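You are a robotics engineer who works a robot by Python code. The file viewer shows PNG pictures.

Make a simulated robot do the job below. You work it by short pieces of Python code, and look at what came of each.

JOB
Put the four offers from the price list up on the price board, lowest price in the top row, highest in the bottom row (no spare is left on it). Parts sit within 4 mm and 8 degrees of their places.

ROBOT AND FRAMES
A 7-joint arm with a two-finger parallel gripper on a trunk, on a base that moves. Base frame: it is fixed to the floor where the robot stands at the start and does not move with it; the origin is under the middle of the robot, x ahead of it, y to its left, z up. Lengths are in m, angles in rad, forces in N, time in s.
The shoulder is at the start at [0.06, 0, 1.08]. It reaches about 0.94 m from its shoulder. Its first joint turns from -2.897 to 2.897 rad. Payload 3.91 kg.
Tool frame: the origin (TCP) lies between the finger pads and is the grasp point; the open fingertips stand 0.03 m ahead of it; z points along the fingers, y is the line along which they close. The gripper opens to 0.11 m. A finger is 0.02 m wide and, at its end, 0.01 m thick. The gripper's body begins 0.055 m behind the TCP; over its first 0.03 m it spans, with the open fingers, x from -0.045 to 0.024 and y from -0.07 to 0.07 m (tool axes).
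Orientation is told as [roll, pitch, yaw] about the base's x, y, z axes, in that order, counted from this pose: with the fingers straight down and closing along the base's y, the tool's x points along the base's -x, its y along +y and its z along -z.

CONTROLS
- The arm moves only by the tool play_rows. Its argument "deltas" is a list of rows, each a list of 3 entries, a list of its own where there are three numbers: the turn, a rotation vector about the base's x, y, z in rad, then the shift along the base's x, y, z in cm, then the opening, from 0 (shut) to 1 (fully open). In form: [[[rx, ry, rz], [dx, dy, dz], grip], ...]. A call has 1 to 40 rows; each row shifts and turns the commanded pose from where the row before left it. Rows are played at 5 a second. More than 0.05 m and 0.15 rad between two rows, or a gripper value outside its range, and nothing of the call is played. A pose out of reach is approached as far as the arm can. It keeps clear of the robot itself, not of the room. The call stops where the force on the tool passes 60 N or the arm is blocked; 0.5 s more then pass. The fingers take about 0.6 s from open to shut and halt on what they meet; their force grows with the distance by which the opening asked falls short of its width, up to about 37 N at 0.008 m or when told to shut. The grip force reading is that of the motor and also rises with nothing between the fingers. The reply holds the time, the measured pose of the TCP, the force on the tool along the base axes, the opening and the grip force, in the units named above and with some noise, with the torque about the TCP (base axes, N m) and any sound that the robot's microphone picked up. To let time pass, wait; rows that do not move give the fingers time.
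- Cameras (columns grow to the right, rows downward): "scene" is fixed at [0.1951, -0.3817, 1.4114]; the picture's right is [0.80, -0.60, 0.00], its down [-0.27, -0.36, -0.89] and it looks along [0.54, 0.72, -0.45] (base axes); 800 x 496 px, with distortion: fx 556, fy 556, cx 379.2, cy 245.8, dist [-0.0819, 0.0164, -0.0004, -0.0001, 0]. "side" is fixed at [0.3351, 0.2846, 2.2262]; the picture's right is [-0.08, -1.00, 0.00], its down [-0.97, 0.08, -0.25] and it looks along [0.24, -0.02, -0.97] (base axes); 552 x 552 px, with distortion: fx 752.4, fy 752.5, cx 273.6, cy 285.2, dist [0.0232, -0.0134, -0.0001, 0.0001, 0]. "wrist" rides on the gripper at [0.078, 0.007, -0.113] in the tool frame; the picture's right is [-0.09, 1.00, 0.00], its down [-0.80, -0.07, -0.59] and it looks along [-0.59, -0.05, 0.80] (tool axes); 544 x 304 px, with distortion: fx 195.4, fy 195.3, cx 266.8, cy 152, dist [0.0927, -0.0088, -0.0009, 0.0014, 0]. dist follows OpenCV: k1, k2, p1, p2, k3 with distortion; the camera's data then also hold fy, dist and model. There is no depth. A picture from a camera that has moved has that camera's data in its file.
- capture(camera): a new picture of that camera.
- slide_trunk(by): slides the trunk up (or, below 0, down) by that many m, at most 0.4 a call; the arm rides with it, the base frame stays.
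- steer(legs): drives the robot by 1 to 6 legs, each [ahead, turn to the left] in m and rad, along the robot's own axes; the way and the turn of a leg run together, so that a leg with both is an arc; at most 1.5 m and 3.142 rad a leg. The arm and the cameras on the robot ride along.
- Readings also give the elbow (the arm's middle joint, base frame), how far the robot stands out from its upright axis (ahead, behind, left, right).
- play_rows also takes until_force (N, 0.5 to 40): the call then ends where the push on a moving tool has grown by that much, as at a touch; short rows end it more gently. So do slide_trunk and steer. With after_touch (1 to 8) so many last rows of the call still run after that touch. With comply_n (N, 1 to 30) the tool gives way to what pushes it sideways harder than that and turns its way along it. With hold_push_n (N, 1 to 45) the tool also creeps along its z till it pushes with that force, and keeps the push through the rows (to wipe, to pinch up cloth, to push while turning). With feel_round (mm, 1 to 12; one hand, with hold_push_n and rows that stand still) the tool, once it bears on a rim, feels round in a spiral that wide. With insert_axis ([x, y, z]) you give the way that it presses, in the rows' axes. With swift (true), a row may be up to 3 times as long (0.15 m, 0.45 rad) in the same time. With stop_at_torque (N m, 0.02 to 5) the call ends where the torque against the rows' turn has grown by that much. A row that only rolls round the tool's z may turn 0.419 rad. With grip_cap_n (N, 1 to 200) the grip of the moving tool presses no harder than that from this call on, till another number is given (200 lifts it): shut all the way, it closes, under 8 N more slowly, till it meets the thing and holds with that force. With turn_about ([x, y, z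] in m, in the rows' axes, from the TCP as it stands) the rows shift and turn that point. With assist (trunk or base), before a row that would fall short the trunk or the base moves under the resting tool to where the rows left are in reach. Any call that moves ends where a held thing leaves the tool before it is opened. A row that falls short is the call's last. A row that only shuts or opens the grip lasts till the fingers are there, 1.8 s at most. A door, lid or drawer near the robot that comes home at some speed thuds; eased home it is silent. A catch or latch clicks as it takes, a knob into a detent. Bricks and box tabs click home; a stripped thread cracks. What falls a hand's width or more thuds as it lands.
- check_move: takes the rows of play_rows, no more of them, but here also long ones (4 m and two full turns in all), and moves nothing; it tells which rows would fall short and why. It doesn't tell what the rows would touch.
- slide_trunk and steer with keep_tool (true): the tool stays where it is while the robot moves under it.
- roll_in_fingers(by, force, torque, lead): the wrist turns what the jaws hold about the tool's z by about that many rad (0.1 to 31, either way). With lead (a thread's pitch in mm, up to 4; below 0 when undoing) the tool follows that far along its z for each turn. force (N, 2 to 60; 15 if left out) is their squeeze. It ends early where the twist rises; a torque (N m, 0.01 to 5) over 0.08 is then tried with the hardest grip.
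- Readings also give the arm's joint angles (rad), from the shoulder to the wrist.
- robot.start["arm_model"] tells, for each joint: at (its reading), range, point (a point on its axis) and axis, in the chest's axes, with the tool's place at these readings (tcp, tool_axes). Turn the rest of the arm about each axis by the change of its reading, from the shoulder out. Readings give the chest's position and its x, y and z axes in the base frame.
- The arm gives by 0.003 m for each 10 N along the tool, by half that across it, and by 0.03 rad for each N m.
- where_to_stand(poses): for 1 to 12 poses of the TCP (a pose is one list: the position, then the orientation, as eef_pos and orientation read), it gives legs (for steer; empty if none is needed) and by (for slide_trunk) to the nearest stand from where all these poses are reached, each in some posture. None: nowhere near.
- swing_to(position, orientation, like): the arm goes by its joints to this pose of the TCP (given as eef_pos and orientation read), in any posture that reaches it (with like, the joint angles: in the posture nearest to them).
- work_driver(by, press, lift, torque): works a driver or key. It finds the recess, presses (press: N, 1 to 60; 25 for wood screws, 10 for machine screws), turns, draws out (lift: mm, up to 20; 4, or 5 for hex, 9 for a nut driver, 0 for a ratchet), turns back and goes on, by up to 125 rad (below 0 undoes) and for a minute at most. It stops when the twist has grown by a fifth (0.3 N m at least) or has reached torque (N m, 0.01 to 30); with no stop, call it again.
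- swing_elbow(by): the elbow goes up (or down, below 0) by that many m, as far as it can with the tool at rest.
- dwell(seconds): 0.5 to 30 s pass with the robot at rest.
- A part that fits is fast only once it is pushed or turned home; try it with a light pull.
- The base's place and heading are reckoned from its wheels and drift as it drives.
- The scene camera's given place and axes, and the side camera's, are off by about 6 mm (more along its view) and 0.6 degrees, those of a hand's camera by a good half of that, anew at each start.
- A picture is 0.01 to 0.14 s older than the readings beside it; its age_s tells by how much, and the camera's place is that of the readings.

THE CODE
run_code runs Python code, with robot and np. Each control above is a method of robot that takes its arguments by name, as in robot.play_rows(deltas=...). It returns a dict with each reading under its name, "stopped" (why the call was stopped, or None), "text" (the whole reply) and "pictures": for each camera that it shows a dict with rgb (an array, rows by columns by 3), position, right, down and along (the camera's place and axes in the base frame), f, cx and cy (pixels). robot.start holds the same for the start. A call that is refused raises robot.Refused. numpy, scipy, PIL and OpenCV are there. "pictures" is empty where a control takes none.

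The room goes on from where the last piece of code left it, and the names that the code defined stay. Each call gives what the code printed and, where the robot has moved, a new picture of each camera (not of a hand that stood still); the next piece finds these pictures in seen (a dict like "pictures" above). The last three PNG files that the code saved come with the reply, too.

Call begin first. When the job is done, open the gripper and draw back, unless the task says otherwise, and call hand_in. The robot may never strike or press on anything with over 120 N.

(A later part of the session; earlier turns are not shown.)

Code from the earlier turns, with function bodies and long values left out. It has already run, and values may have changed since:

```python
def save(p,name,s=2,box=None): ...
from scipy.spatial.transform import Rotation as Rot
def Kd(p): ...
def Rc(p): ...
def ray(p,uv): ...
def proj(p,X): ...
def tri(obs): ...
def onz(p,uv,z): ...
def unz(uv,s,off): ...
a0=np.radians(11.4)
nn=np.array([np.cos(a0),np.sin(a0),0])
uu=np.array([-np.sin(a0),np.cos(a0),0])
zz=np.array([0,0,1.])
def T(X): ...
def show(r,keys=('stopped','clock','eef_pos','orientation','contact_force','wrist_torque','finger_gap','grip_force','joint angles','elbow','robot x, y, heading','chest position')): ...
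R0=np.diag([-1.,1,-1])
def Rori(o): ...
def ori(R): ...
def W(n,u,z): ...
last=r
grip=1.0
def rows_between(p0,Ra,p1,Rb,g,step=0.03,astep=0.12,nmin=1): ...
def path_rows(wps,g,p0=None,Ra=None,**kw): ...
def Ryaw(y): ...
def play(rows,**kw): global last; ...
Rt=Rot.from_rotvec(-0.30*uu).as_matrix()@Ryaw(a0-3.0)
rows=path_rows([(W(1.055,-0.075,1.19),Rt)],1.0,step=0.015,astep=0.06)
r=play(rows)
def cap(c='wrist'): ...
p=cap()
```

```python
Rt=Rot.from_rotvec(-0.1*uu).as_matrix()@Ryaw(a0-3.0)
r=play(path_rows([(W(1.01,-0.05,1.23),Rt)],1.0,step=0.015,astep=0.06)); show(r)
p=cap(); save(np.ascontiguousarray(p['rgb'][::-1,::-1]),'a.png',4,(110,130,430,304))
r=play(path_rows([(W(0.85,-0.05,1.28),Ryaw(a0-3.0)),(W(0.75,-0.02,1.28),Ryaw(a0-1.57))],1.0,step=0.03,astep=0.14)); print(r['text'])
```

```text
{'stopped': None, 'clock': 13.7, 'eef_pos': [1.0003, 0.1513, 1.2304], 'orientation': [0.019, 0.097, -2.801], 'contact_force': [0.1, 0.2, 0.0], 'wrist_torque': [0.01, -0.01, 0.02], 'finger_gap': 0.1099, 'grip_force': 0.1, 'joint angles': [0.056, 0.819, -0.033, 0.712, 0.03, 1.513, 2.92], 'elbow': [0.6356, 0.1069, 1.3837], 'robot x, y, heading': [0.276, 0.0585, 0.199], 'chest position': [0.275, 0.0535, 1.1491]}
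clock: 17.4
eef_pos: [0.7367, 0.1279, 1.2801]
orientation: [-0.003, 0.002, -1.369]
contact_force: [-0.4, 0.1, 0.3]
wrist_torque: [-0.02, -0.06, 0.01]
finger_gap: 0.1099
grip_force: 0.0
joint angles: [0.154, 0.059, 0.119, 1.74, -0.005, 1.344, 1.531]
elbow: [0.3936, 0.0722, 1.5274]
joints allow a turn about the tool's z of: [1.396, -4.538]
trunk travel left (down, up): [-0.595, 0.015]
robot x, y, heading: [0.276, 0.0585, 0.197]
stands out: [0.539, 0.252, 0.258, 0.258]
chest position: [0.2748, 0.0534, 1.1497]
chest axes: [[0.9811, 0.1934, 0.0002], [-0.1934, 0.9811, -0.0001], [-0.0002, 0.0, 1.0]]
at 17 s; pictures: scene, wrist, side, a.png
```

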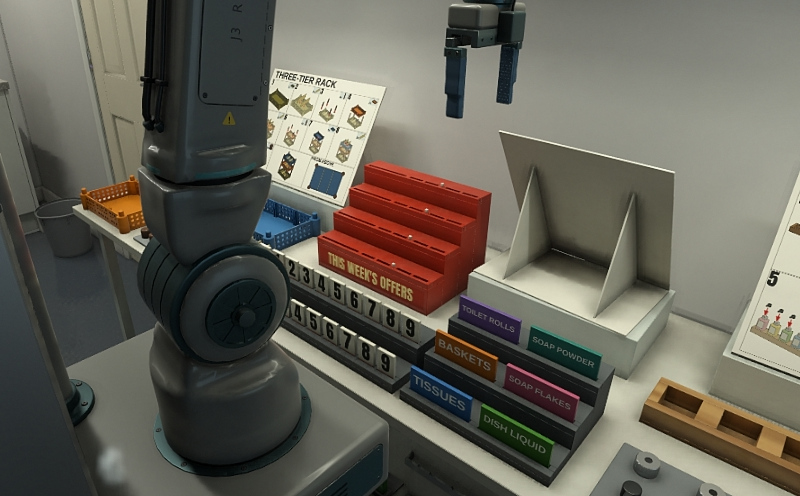

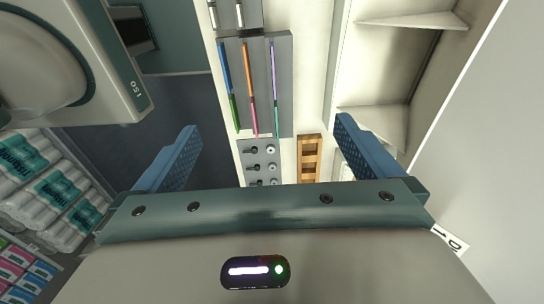

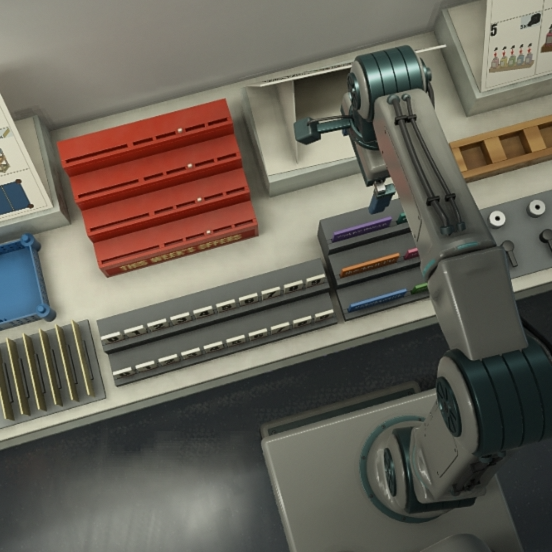

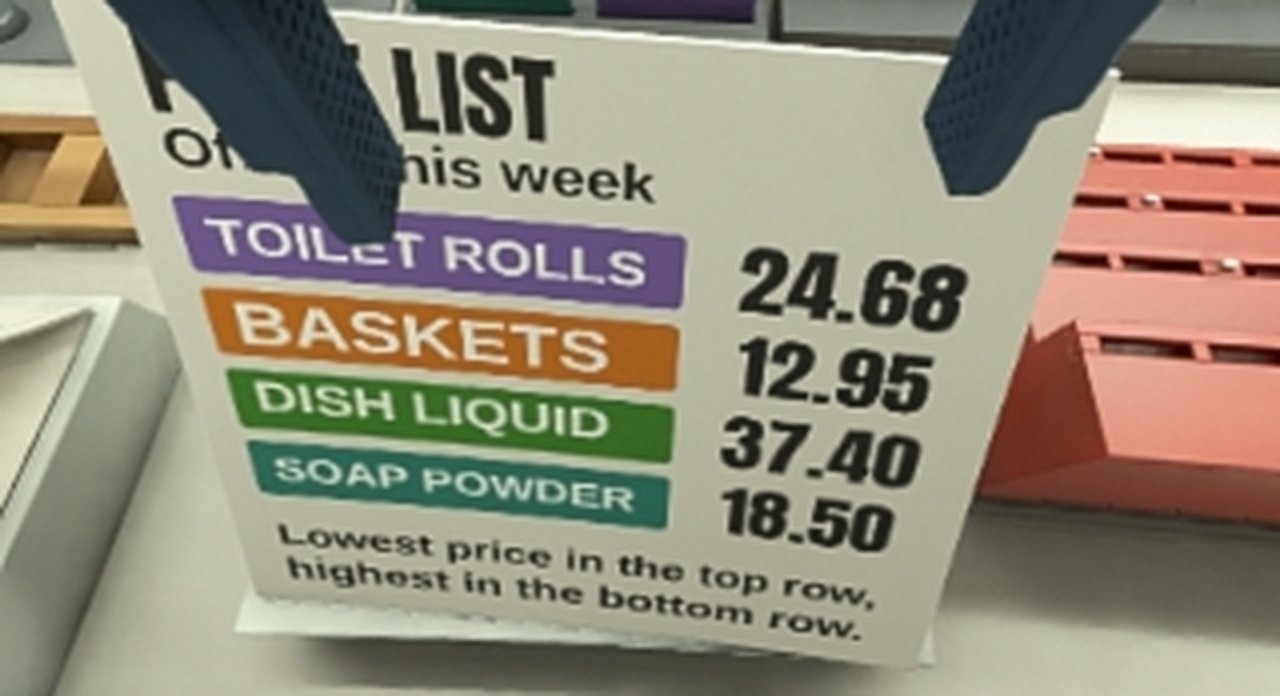

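```python
r=robot.steer(legs=[[-0.25,0],[0,0.9],[0.215,0],[0,-0.9],[0.115,0]]); last=r; print(r['text'])
print(T(r['chest position']))
```

```text
clock: 26.4
eef_pos: [0.703, 0.2954, 1.2815]
orientation: [-0.002, 0.003, -1.359]
contact_force: [0.0, 0.0, 0.1]
wrist_torque: [-0.01, 0.01, -0.03]
finger_gap: 0.1099
grip_force: 0.0
joint angles: [0.152, 0.059, 0.119, 1.738, -0.005, 1.346, 1.536]
elbow: [0.3588, 0.237, 1.5266]
trunk travel left (down, up): [-0.595, 0.015]
robot x, y, heading: [0.2394, 0.2148, 0.203]
stands out: [0.539, 0.255, 0.258, 0.258]
chest position: [0.2415, 0.2163, 1.1505]
chest axes: [[0.9785, 0.2061, 0.0003], [-0.2061, 0.9785, -0.0001], [-0.0003, 0.0, 1.0]]
[0.2795 0.1643 1.1505]
at 26 s; pictures: scene, wrist, side
```

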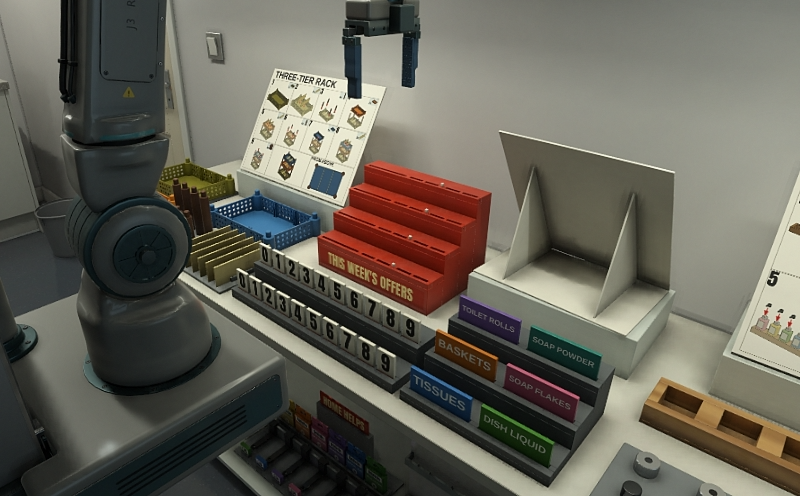

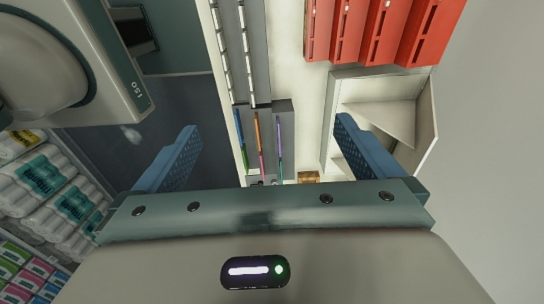

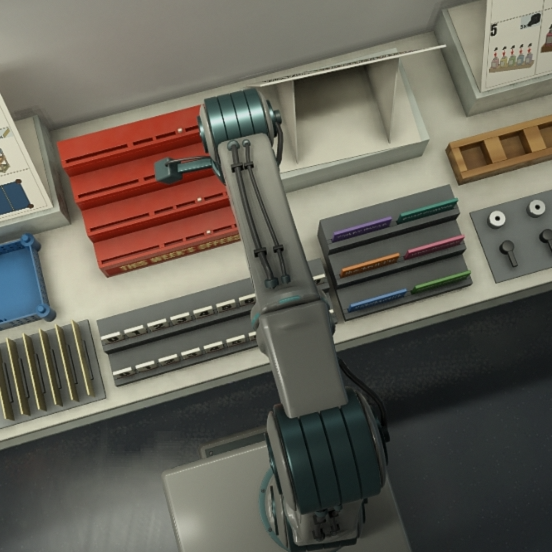

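```python
Z3=[0.,0.,0.]
def still(n=1,g=None):
    return play([[Z3,Z3,grip if g is None else g]]*n)
for i in range(6):
    r=still(1); print(r['clock'],r['eef_pos'],r['orientation'],r['contact_force'],r['finger_gap'])
YW=a0-np.pi/2
views=[]
def view(name):
    r=still(1); p=cap(); v=dict(name=name,p=p,pos=np.array(r['eef_pos']),ori=np.array(r['orientation'])); views.append(v); return v
def goto(p,R,g=None,**kw):
    kw.setdefault('step',0.03);kw.setdefault('astep',0.14)
    return play(path_rows([(p,R)],grip if g is None else g,**kw))
goto(W(0.80,0.27,1.2),Ryaw(YW)); 
goto(W(0.92,0.29,1.14),Ryaw(YW)); v=view('b1'); print(T(v['pos']),v['ori'],v['p']['position'])
save(v['p'],'a.png',3)
for i in range(3):
    p=cap(); print(p['position'],p['right'],p['along'],p['age_s'])
```

```text
26.6 [0.7034, 0.2955, 1.2813] [-0.004, 0.003, -1.359] [-0.4, -0.6, -0.2] 0.1099
26.9 [0.7035, 0.2955, 1.2813] [-0.004, 0.003, -1.361] [0.3, 0.5, -0.3] 0.1099
27.2 [0.7035, 0.2955, 1.2813] [-0.004, 0.003, -1.361] [1.0, -0.8, 0.4] 0.1099
27.5 [0.7035, 0.2955, 1.2813] [-0.004, 0.003, -1.361] [0.6, -0.1, -0.2] 0.1099
27.8 [0.7035, 0.2955, 1.2813] [-0.004, 0.003, -1.361] [0.2, -0.4, 0.2] 0.1099
28.1 [0.7035, 0.2955, 1.2813] [-0.004, 0.003, -1.361] [0.4, -0.4, -0.8] 0.1099
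[0.9186 0.2912 1.1411] [-0.007  0.002 -1.373] [0.8356 0.5455 1.255 ]
[0.8356 0.5455 1.255 ] [ 0.9939  0.1102 -0.0069] [ 0.0599 -0.5907 -0.8047] 0.025
[0.8356 0.5455 1.255 ] [ 0.9939  0.1102 -0.0069] [ 0.0599 -0.5907 -0.8047] 0.025
[0.8356 0.5455 1.255 ] [ 0.9939  0.1102 -0.0069] [ 0.0599 -0.5907 -0.8047] 0.025
at 31 s; pictures: scene, wrist, side, a.png
```

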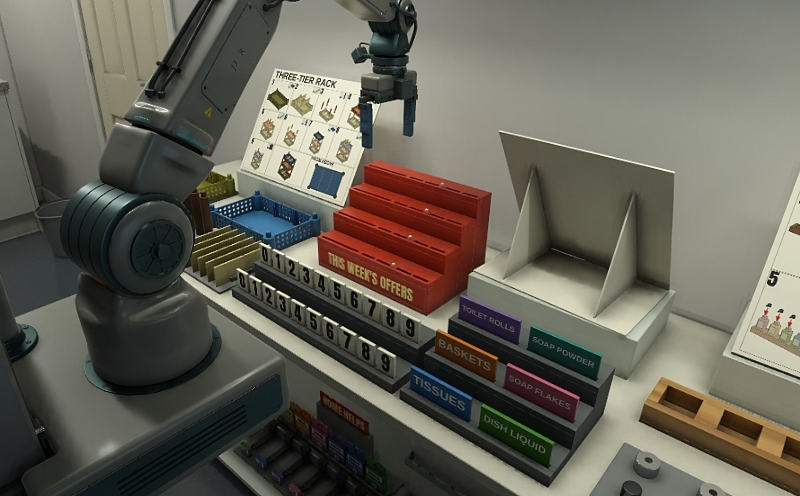

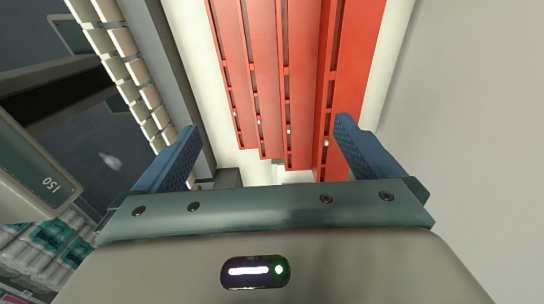

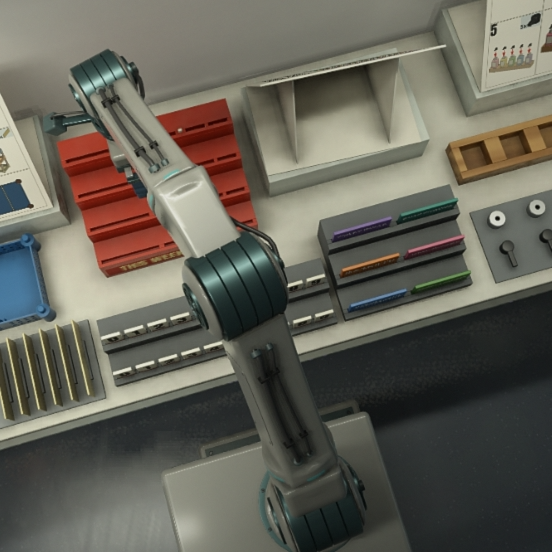

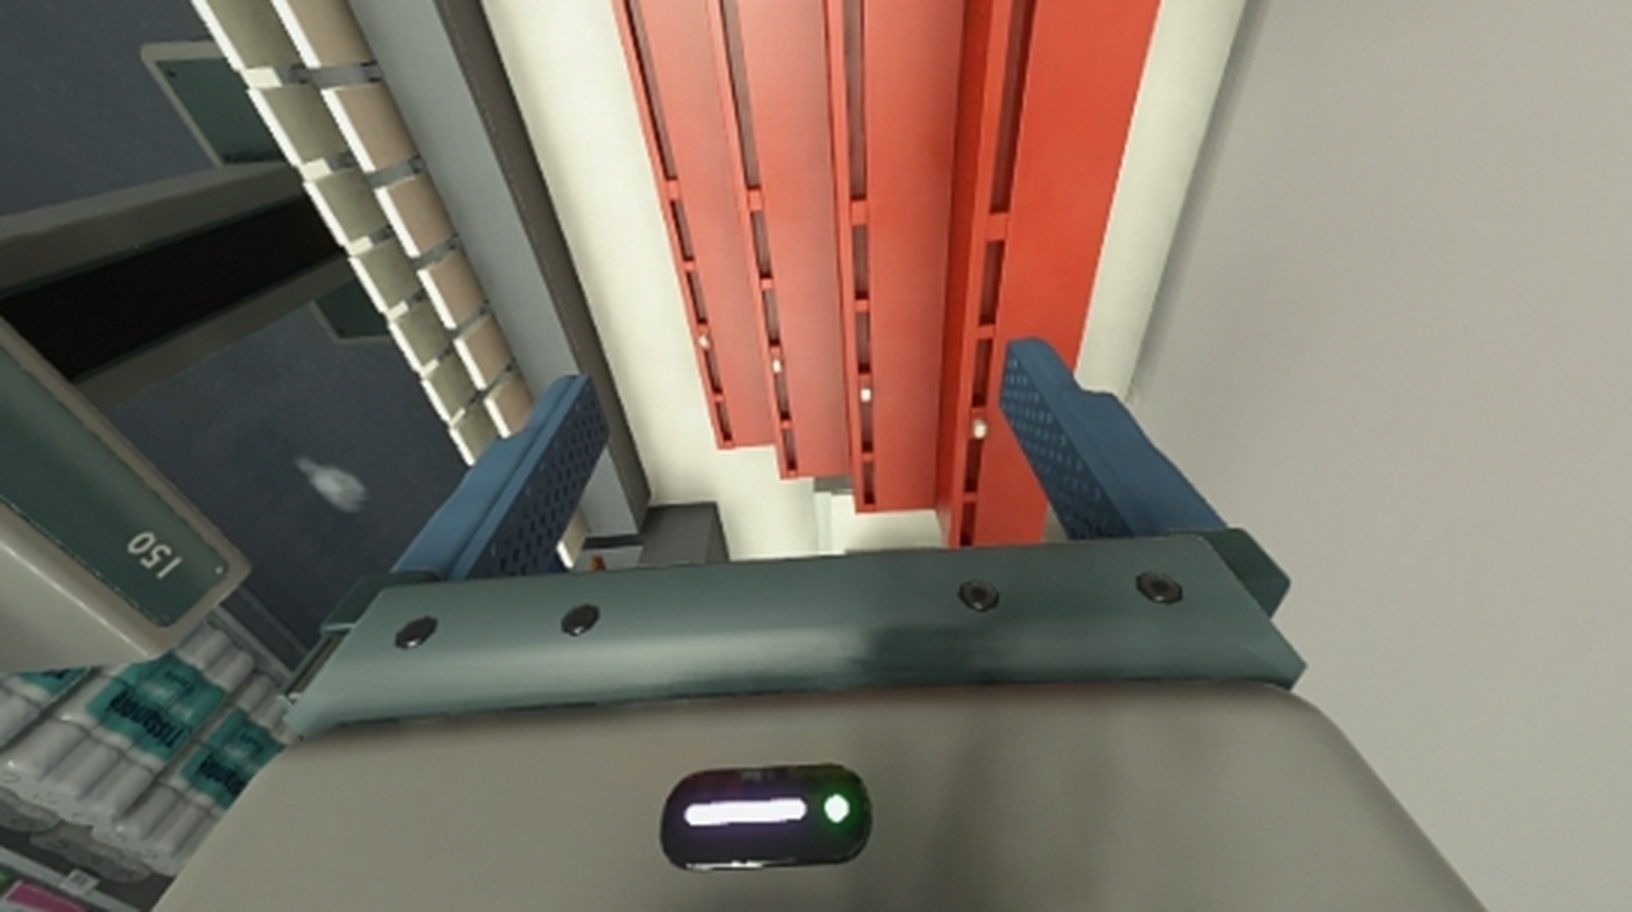

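```python
def Rt_(yaw,tn=0,tu=0): return Rot.from_rotvec(tn*nn+tu*uu).as_matrix()@Ryaw(yaw)
plan=[('b2',(0.93,0.20,1.11),Rt_(YW)),
      ('b3',(0.92,0.34,1.11),Rt_(YW,0.3)),
      ('b4',(0.90,0.26,1.11),Rt_(a0-0.8)),
      ('b5',(0.88,0.26,1.11),Rt_(a0)),
      ('b6',(0.86,0.27,1.11),Rt_(a0,0,0.3)),
      ('b7',(0.90,0.22,1.12),Rt_(a0+np.pi/2))]
for nm,p,R in plan:
    goto(W(*p),R); v=view(nm); print(nm,T(v['pos']),v['ori'],last['joint angles'],last['chest position'])
def mosaic(ims,name,cols=2,s=1.5):
    ims=[np.asarray(i) for i in ims]
    while len(ims)%cols: ims.append(np.zeros_like(ims[0]))
    M=np.vstack([np.hstack(ims[i:i+cols]) for i in range(0,len(ims),cols)]); save(M,name,s)
mosaic([v['p']['rgb'] for v in views[1:]],'a.png')
```

```text
b2 [0.9294 0.2008 1.1092] [ 0.002 -0.004 -1.374] [0.059, 0.651, 0.182, 1.372, -0.126, 1.129, 1.717] [0.2408, 0.215, 1.1501]
b3 [0.9164 0.3392 1.1124] [ 0.001  0.3   -1.366] [0.01, 0.667, 0.314, 1.389, 0.117, 1.04, 1.751] [0.2408, 0.2152, 1.1501]
b4 [0.9009 0.2595 1.1093] [-0.004  0.005 -0.602] [0.08, 0.621, 0.363, 1.459, -0.229, 1.108, 1.136] [0.2413, 0.2148, 1.1486]
b5 [0.8798 0.2596 1.1098] [0.005 0.002 0.201] [0.202, 0.593, 0.534, 1.553, -0.321, 1.084, 0.415] [0.2413, 0.2148, 1.1486]
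b6 [0.8608 0.27   1.1095] [0.002 0.298 0.199] [0.173, 0.716, 0.562, 1.381, -0.264, 1.428, 0.408] [0.2415, 0.215, 1.1484]
b7 [0.8986 0.2207 1.1223] [-0.001 -0.002  1.769] [0.478, 0.735, 0.915, 1.48, -0.6, 1.22, -1.044] [0.2413, 0.2148, 1.1488]
at 43 s; pictures: scene, wrist, side, a.png
```

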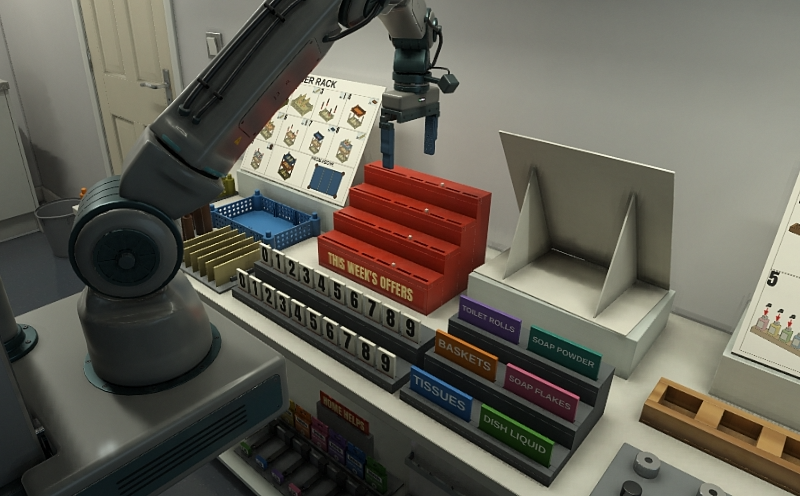

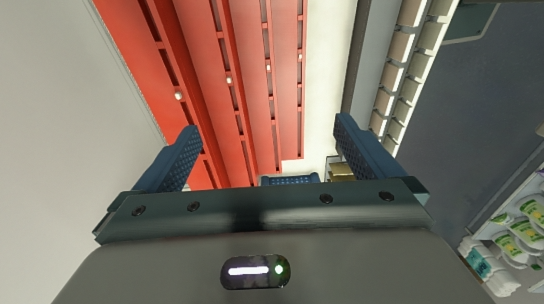

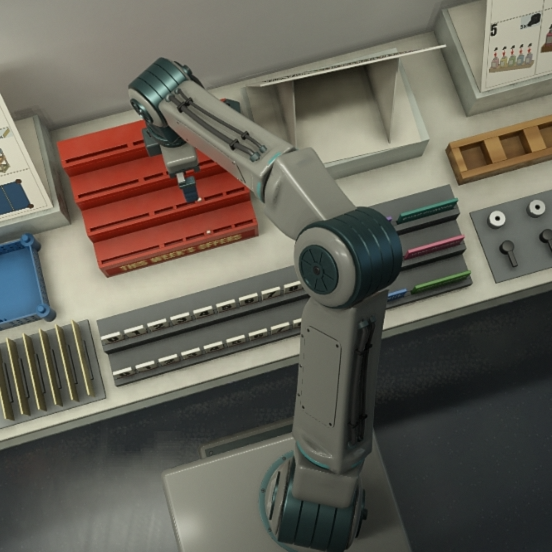

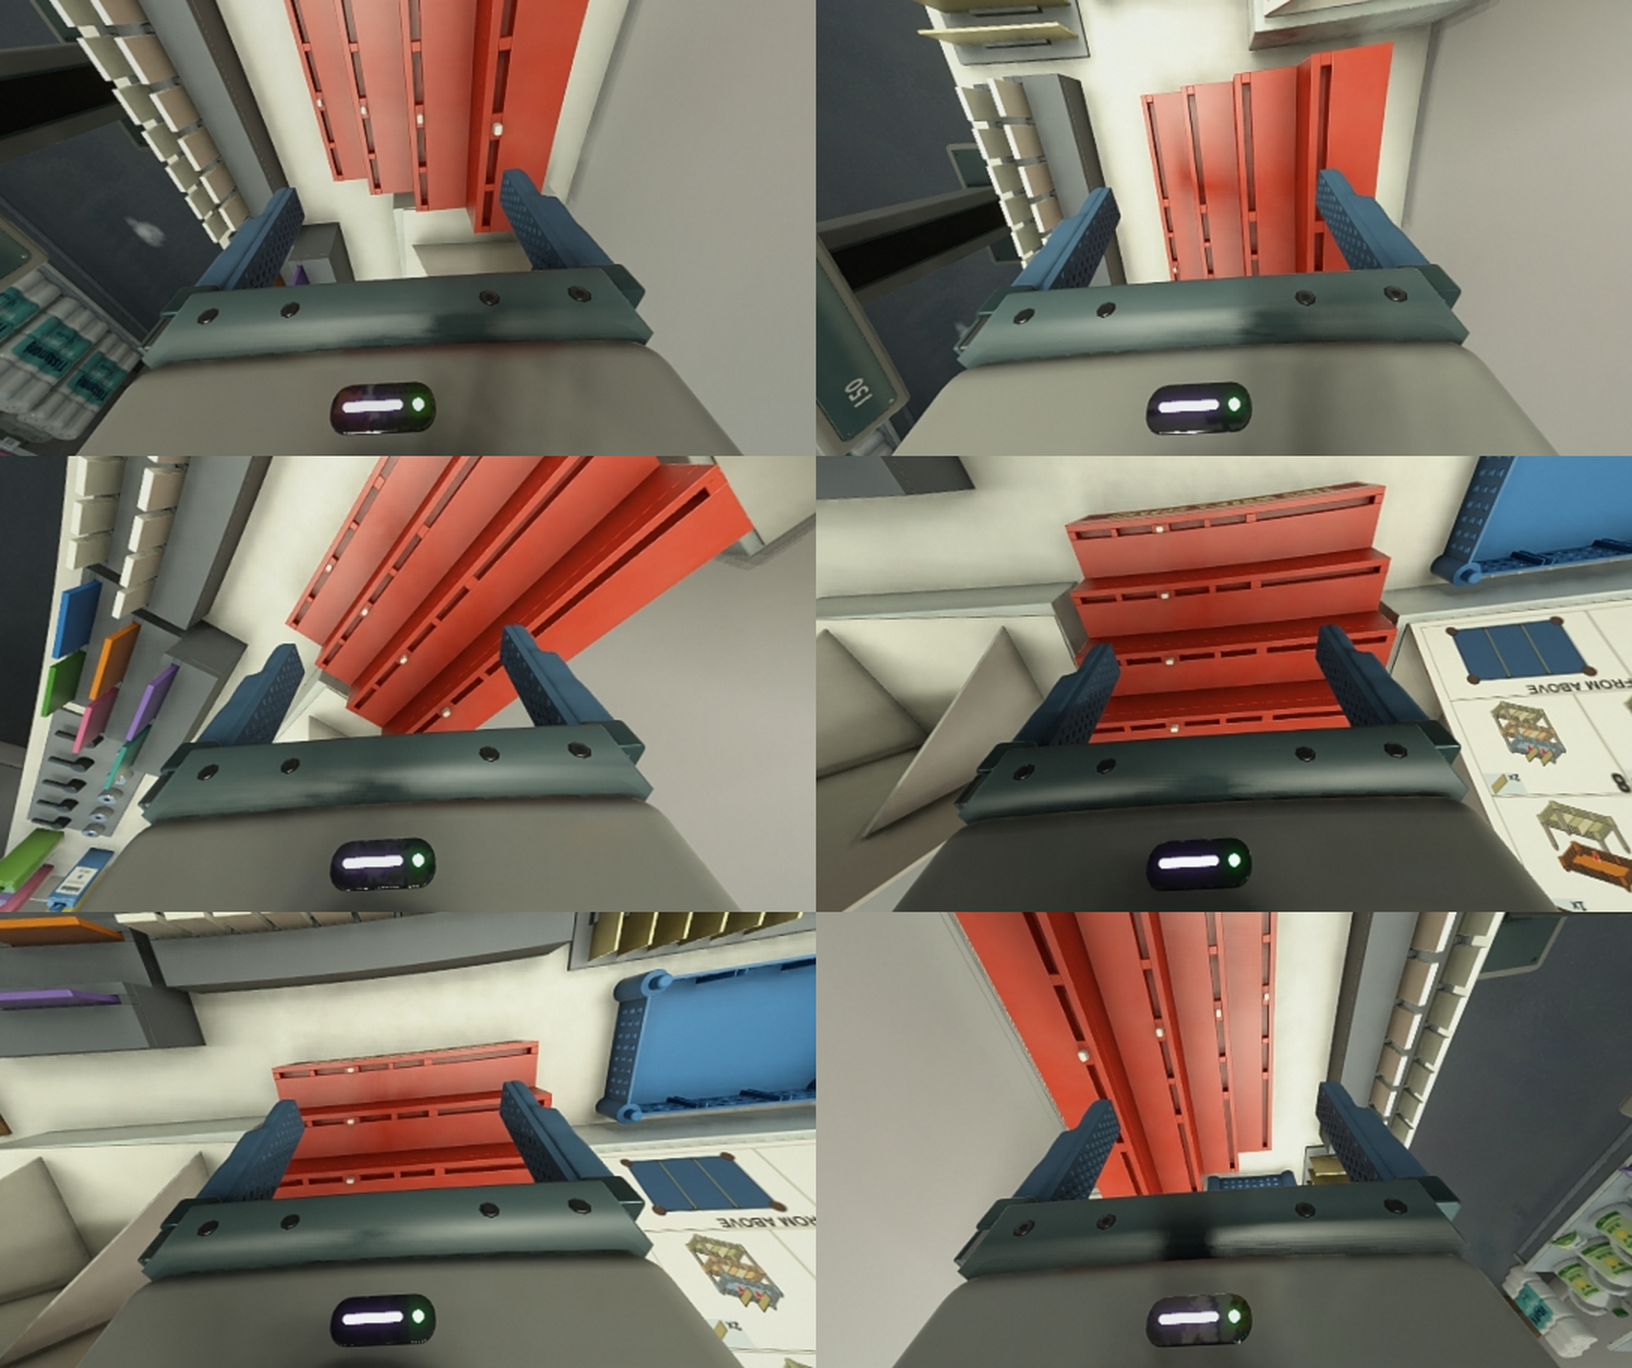

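```python
goto(W(0.80,0.22,1.13),Ryaw(a0)); goto(W(0.78,0.22,1.13),Ryaw(YW)); show(last)
last=robot.swing_elbow(by=0.15); print(last['text'])
plan=[('r1',(0.67,0.40,1.03),Rt_(YW)),
      ('r2',(0.67,0.28,1.02),Rt_(YW)),
      ('r3',(0.67,0.14,1.02),Rt_(YW)),
      ('r4',(0.70,-0.02,1.04),Rt_(YW)),
      ('r5',(0.70,-0.14,1.04),Rt_(YW)),
      ('r6',(0.66,-0.11,1.04),Rt_(a0)),
      ('r7',(0.64,0.12,1.02),Rt_(a0)),
      ('r8',(0.64,0.34,1.02),Rt_(a0))]
n0=len(views)
for nm,p,R in plan[:5]:
    goto(W(*p),R); v=view(nm); print(nm,T(v['pos']),v['ori'],last['joint angles'],last['chest position'])
mosaic([v['p']['rgb'] for v in views[n0:]],'a.png')
```

```text
{'stopped': None, 'clock': 48.6, 'eef_pos': [0.7213, 0.368, 1.1306], 'orientation': [0.001, 0.001, -1.374], 'contact_force': [0.4, 0.0, 0.0], 'wrist_torque': [-0.01, 0.01, -0.01], 'finger_gap': 0.1099, 'grip_force': 0.0, 'joint angles': [0.176, 0.276, 0.34, 1.925, -0.11, 0.956, 1.798], 'elbow': [0.4363, 0.2463, 1.5053], 'robot x, y, heading': [0.2395, 0.2148, 0.203], 'chest position': [0.2412, 0.2149, 1.1488]}
clock: 49.0
eef_pos: [0.7206, 0.3677, 1.1292]
orientation: [0.002, 0.001, -1.374]
contact_force: [-0.2, -0.4, 0.3]
wrist_torque: [-0.01, 0.0, 0.0]
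finger_gap: 0.1099
grip_force: 0.0
joint angles: [0.176, 0.276, 0.34, 1.929, -0.11, 0.956, 1.794]
elbow: [0.4383, 0.2458, 1.5071]
out of reach, approached as far as the arm can: row 1
trunk travel left (down, up): [-0.595, 0.015]
robot x, y, heading: [0.2395, 0.2148, 0.203]
stands out: [0.569, 0.255, 0.258, 0.258]
chest position: [0.2412, 0.2148, 1.1488]
chest axes: [[0.9786, 0.206, 0.0], [-0.206, 0.9786, -0.0001], [0.0, 0.0001, 1.0]]
r1 [0.6693 0.4009 1.0305] [ 0.002  0.001 -1.372] [-0.257, 0.375, 0.412, 2.15, -0.243, 0.66, 2.416] [0.2417, 0.2158, 1.1491]
r2 [0.669  0.2799 1.0199] [ 0.002  0.001 -1.372] [-0.002, 0.283, 0.361, 2.332, -0.188, 0.552, 2.089] [0.2418, 0.2156, 1.1491]
r3 [0.6716 0.1391 1.0212] [-0.001  0.002 -1.37 ] [0.377, 0.246, 0.318, 2.384, -0.15, 0.527, 1.641] [0.2417, 0.2147, 1.1495]
r4 [ 0.698  -0.0192  1.0396] [-0.001  0.002 -1.37 ] [0.702, 0.339, 0.253, 2.15, -0.133, 0.668, 1.218] [0.2416, 0.2148, 1.1498]
r5 [ 0.7009 -0.1413  1.0393] [-0.001  0.002 -1.37 ] [0.885, 0.478, 0.218, 1.913, -0.143, 0.766, 0.991] [0.2417, 0.2145, 1.149]
at 59 s; pictures: scene, wrist, side, a.png
```

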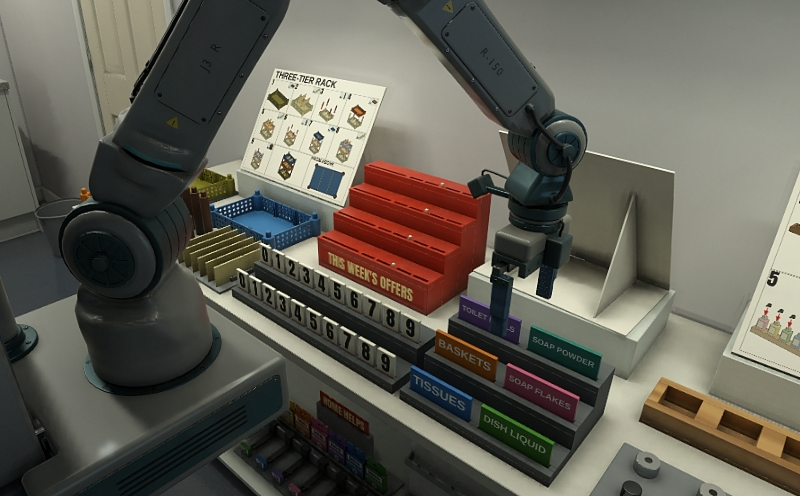

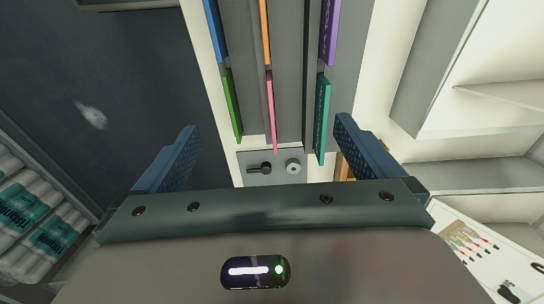

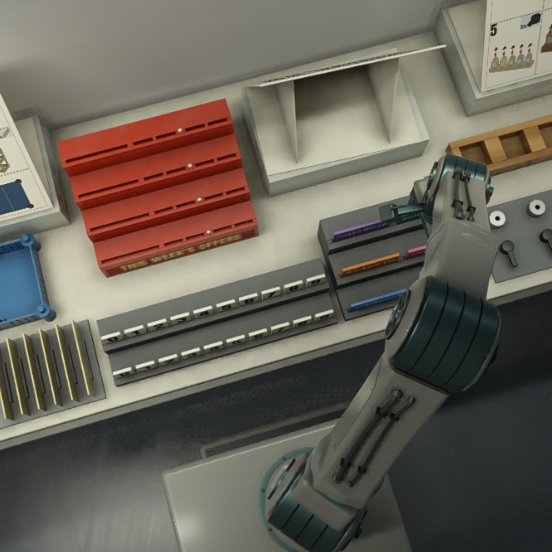

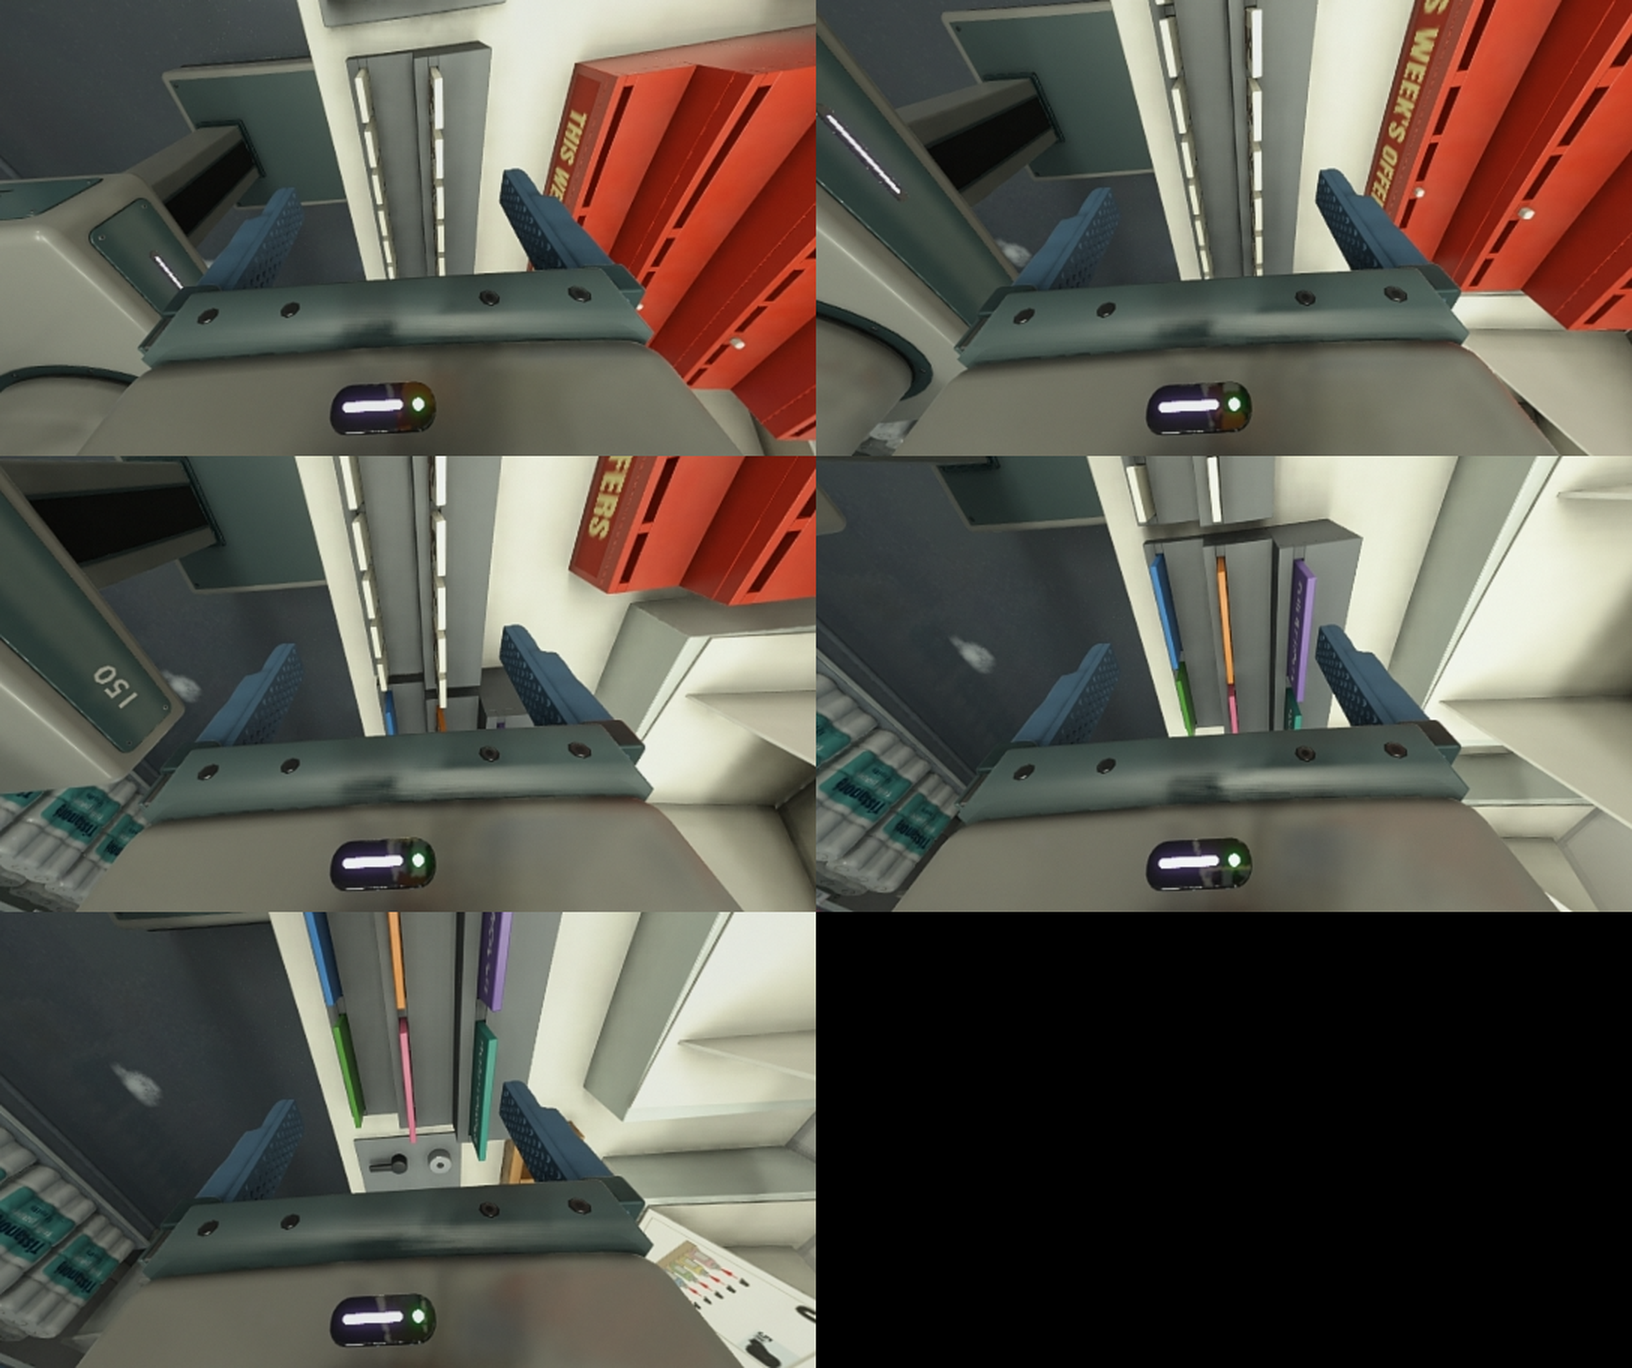

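```python
n0=len(views)
for nm,p,R in plan[5:]:
    goto(W(*p),R); v=view(nm); print(nm,T(v['pos']),v['ori'],last['joint angles'],last['chest position'])
goto(W(0.72,0.30,1.08),Ryaw(YW)); show(last)
save(views[n0]['p'],'a.png',4,(100,0,460,200));save(views[n0+1]['p'],'b.png',4,(80,0,480,200));save(views[n0+2]['p'],'c.png',4,(80,0,480,200))
```

```text
r6 [ 0.6602 -0.1095  1.0409] [-0.003 -0.007  0.193] [1.213, 0.417, 0.59, 2.096, -0.346, 0.717, -0.386] [0.2417, 0.2148, 1.1494]
r7 [0.6387 0.1192 1.0202] [ 0.003 -0.003  0.197] [0.805, 0.232, 0.698, 2.473, -0.305, 0.506, 0.157] [0.2417, 0.215, 1.1495]
r8 [0.6418 0.3405 1.0195] [-0.005  0.007  0.197] [0.117, 0.349, 0.719, 2.328, -0.419, 0.593, 0.934] [0.2418, 0.215, 1.15]
{'stopped': None, 'clock': 69.2, 'eef_pos': [0.6468, 0.4369, 1.0808], 'orientation': [0.008, 0.002, -1.369], 'contact_force': [0.2, 0.3, 0.1], 'wrist_torque': [0.05, 0.02, -0.03], 'finger_gap': 0.1099, 'grip_force': 0.0, 'joint angles': [0.012, 0.269, 0.396, 2.114, -0.148, 0.778, 2.054], 'elbow': [0.4297, 0.2686, 1.5066], 'robot x, y, heading': [0.2395, 0.2148, 0.203], 'chest position': [0.2416, 0.2146, 1.1495]}
at 69 s; pictures: scene, wrist, side, a.png, b.png, c.png
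```

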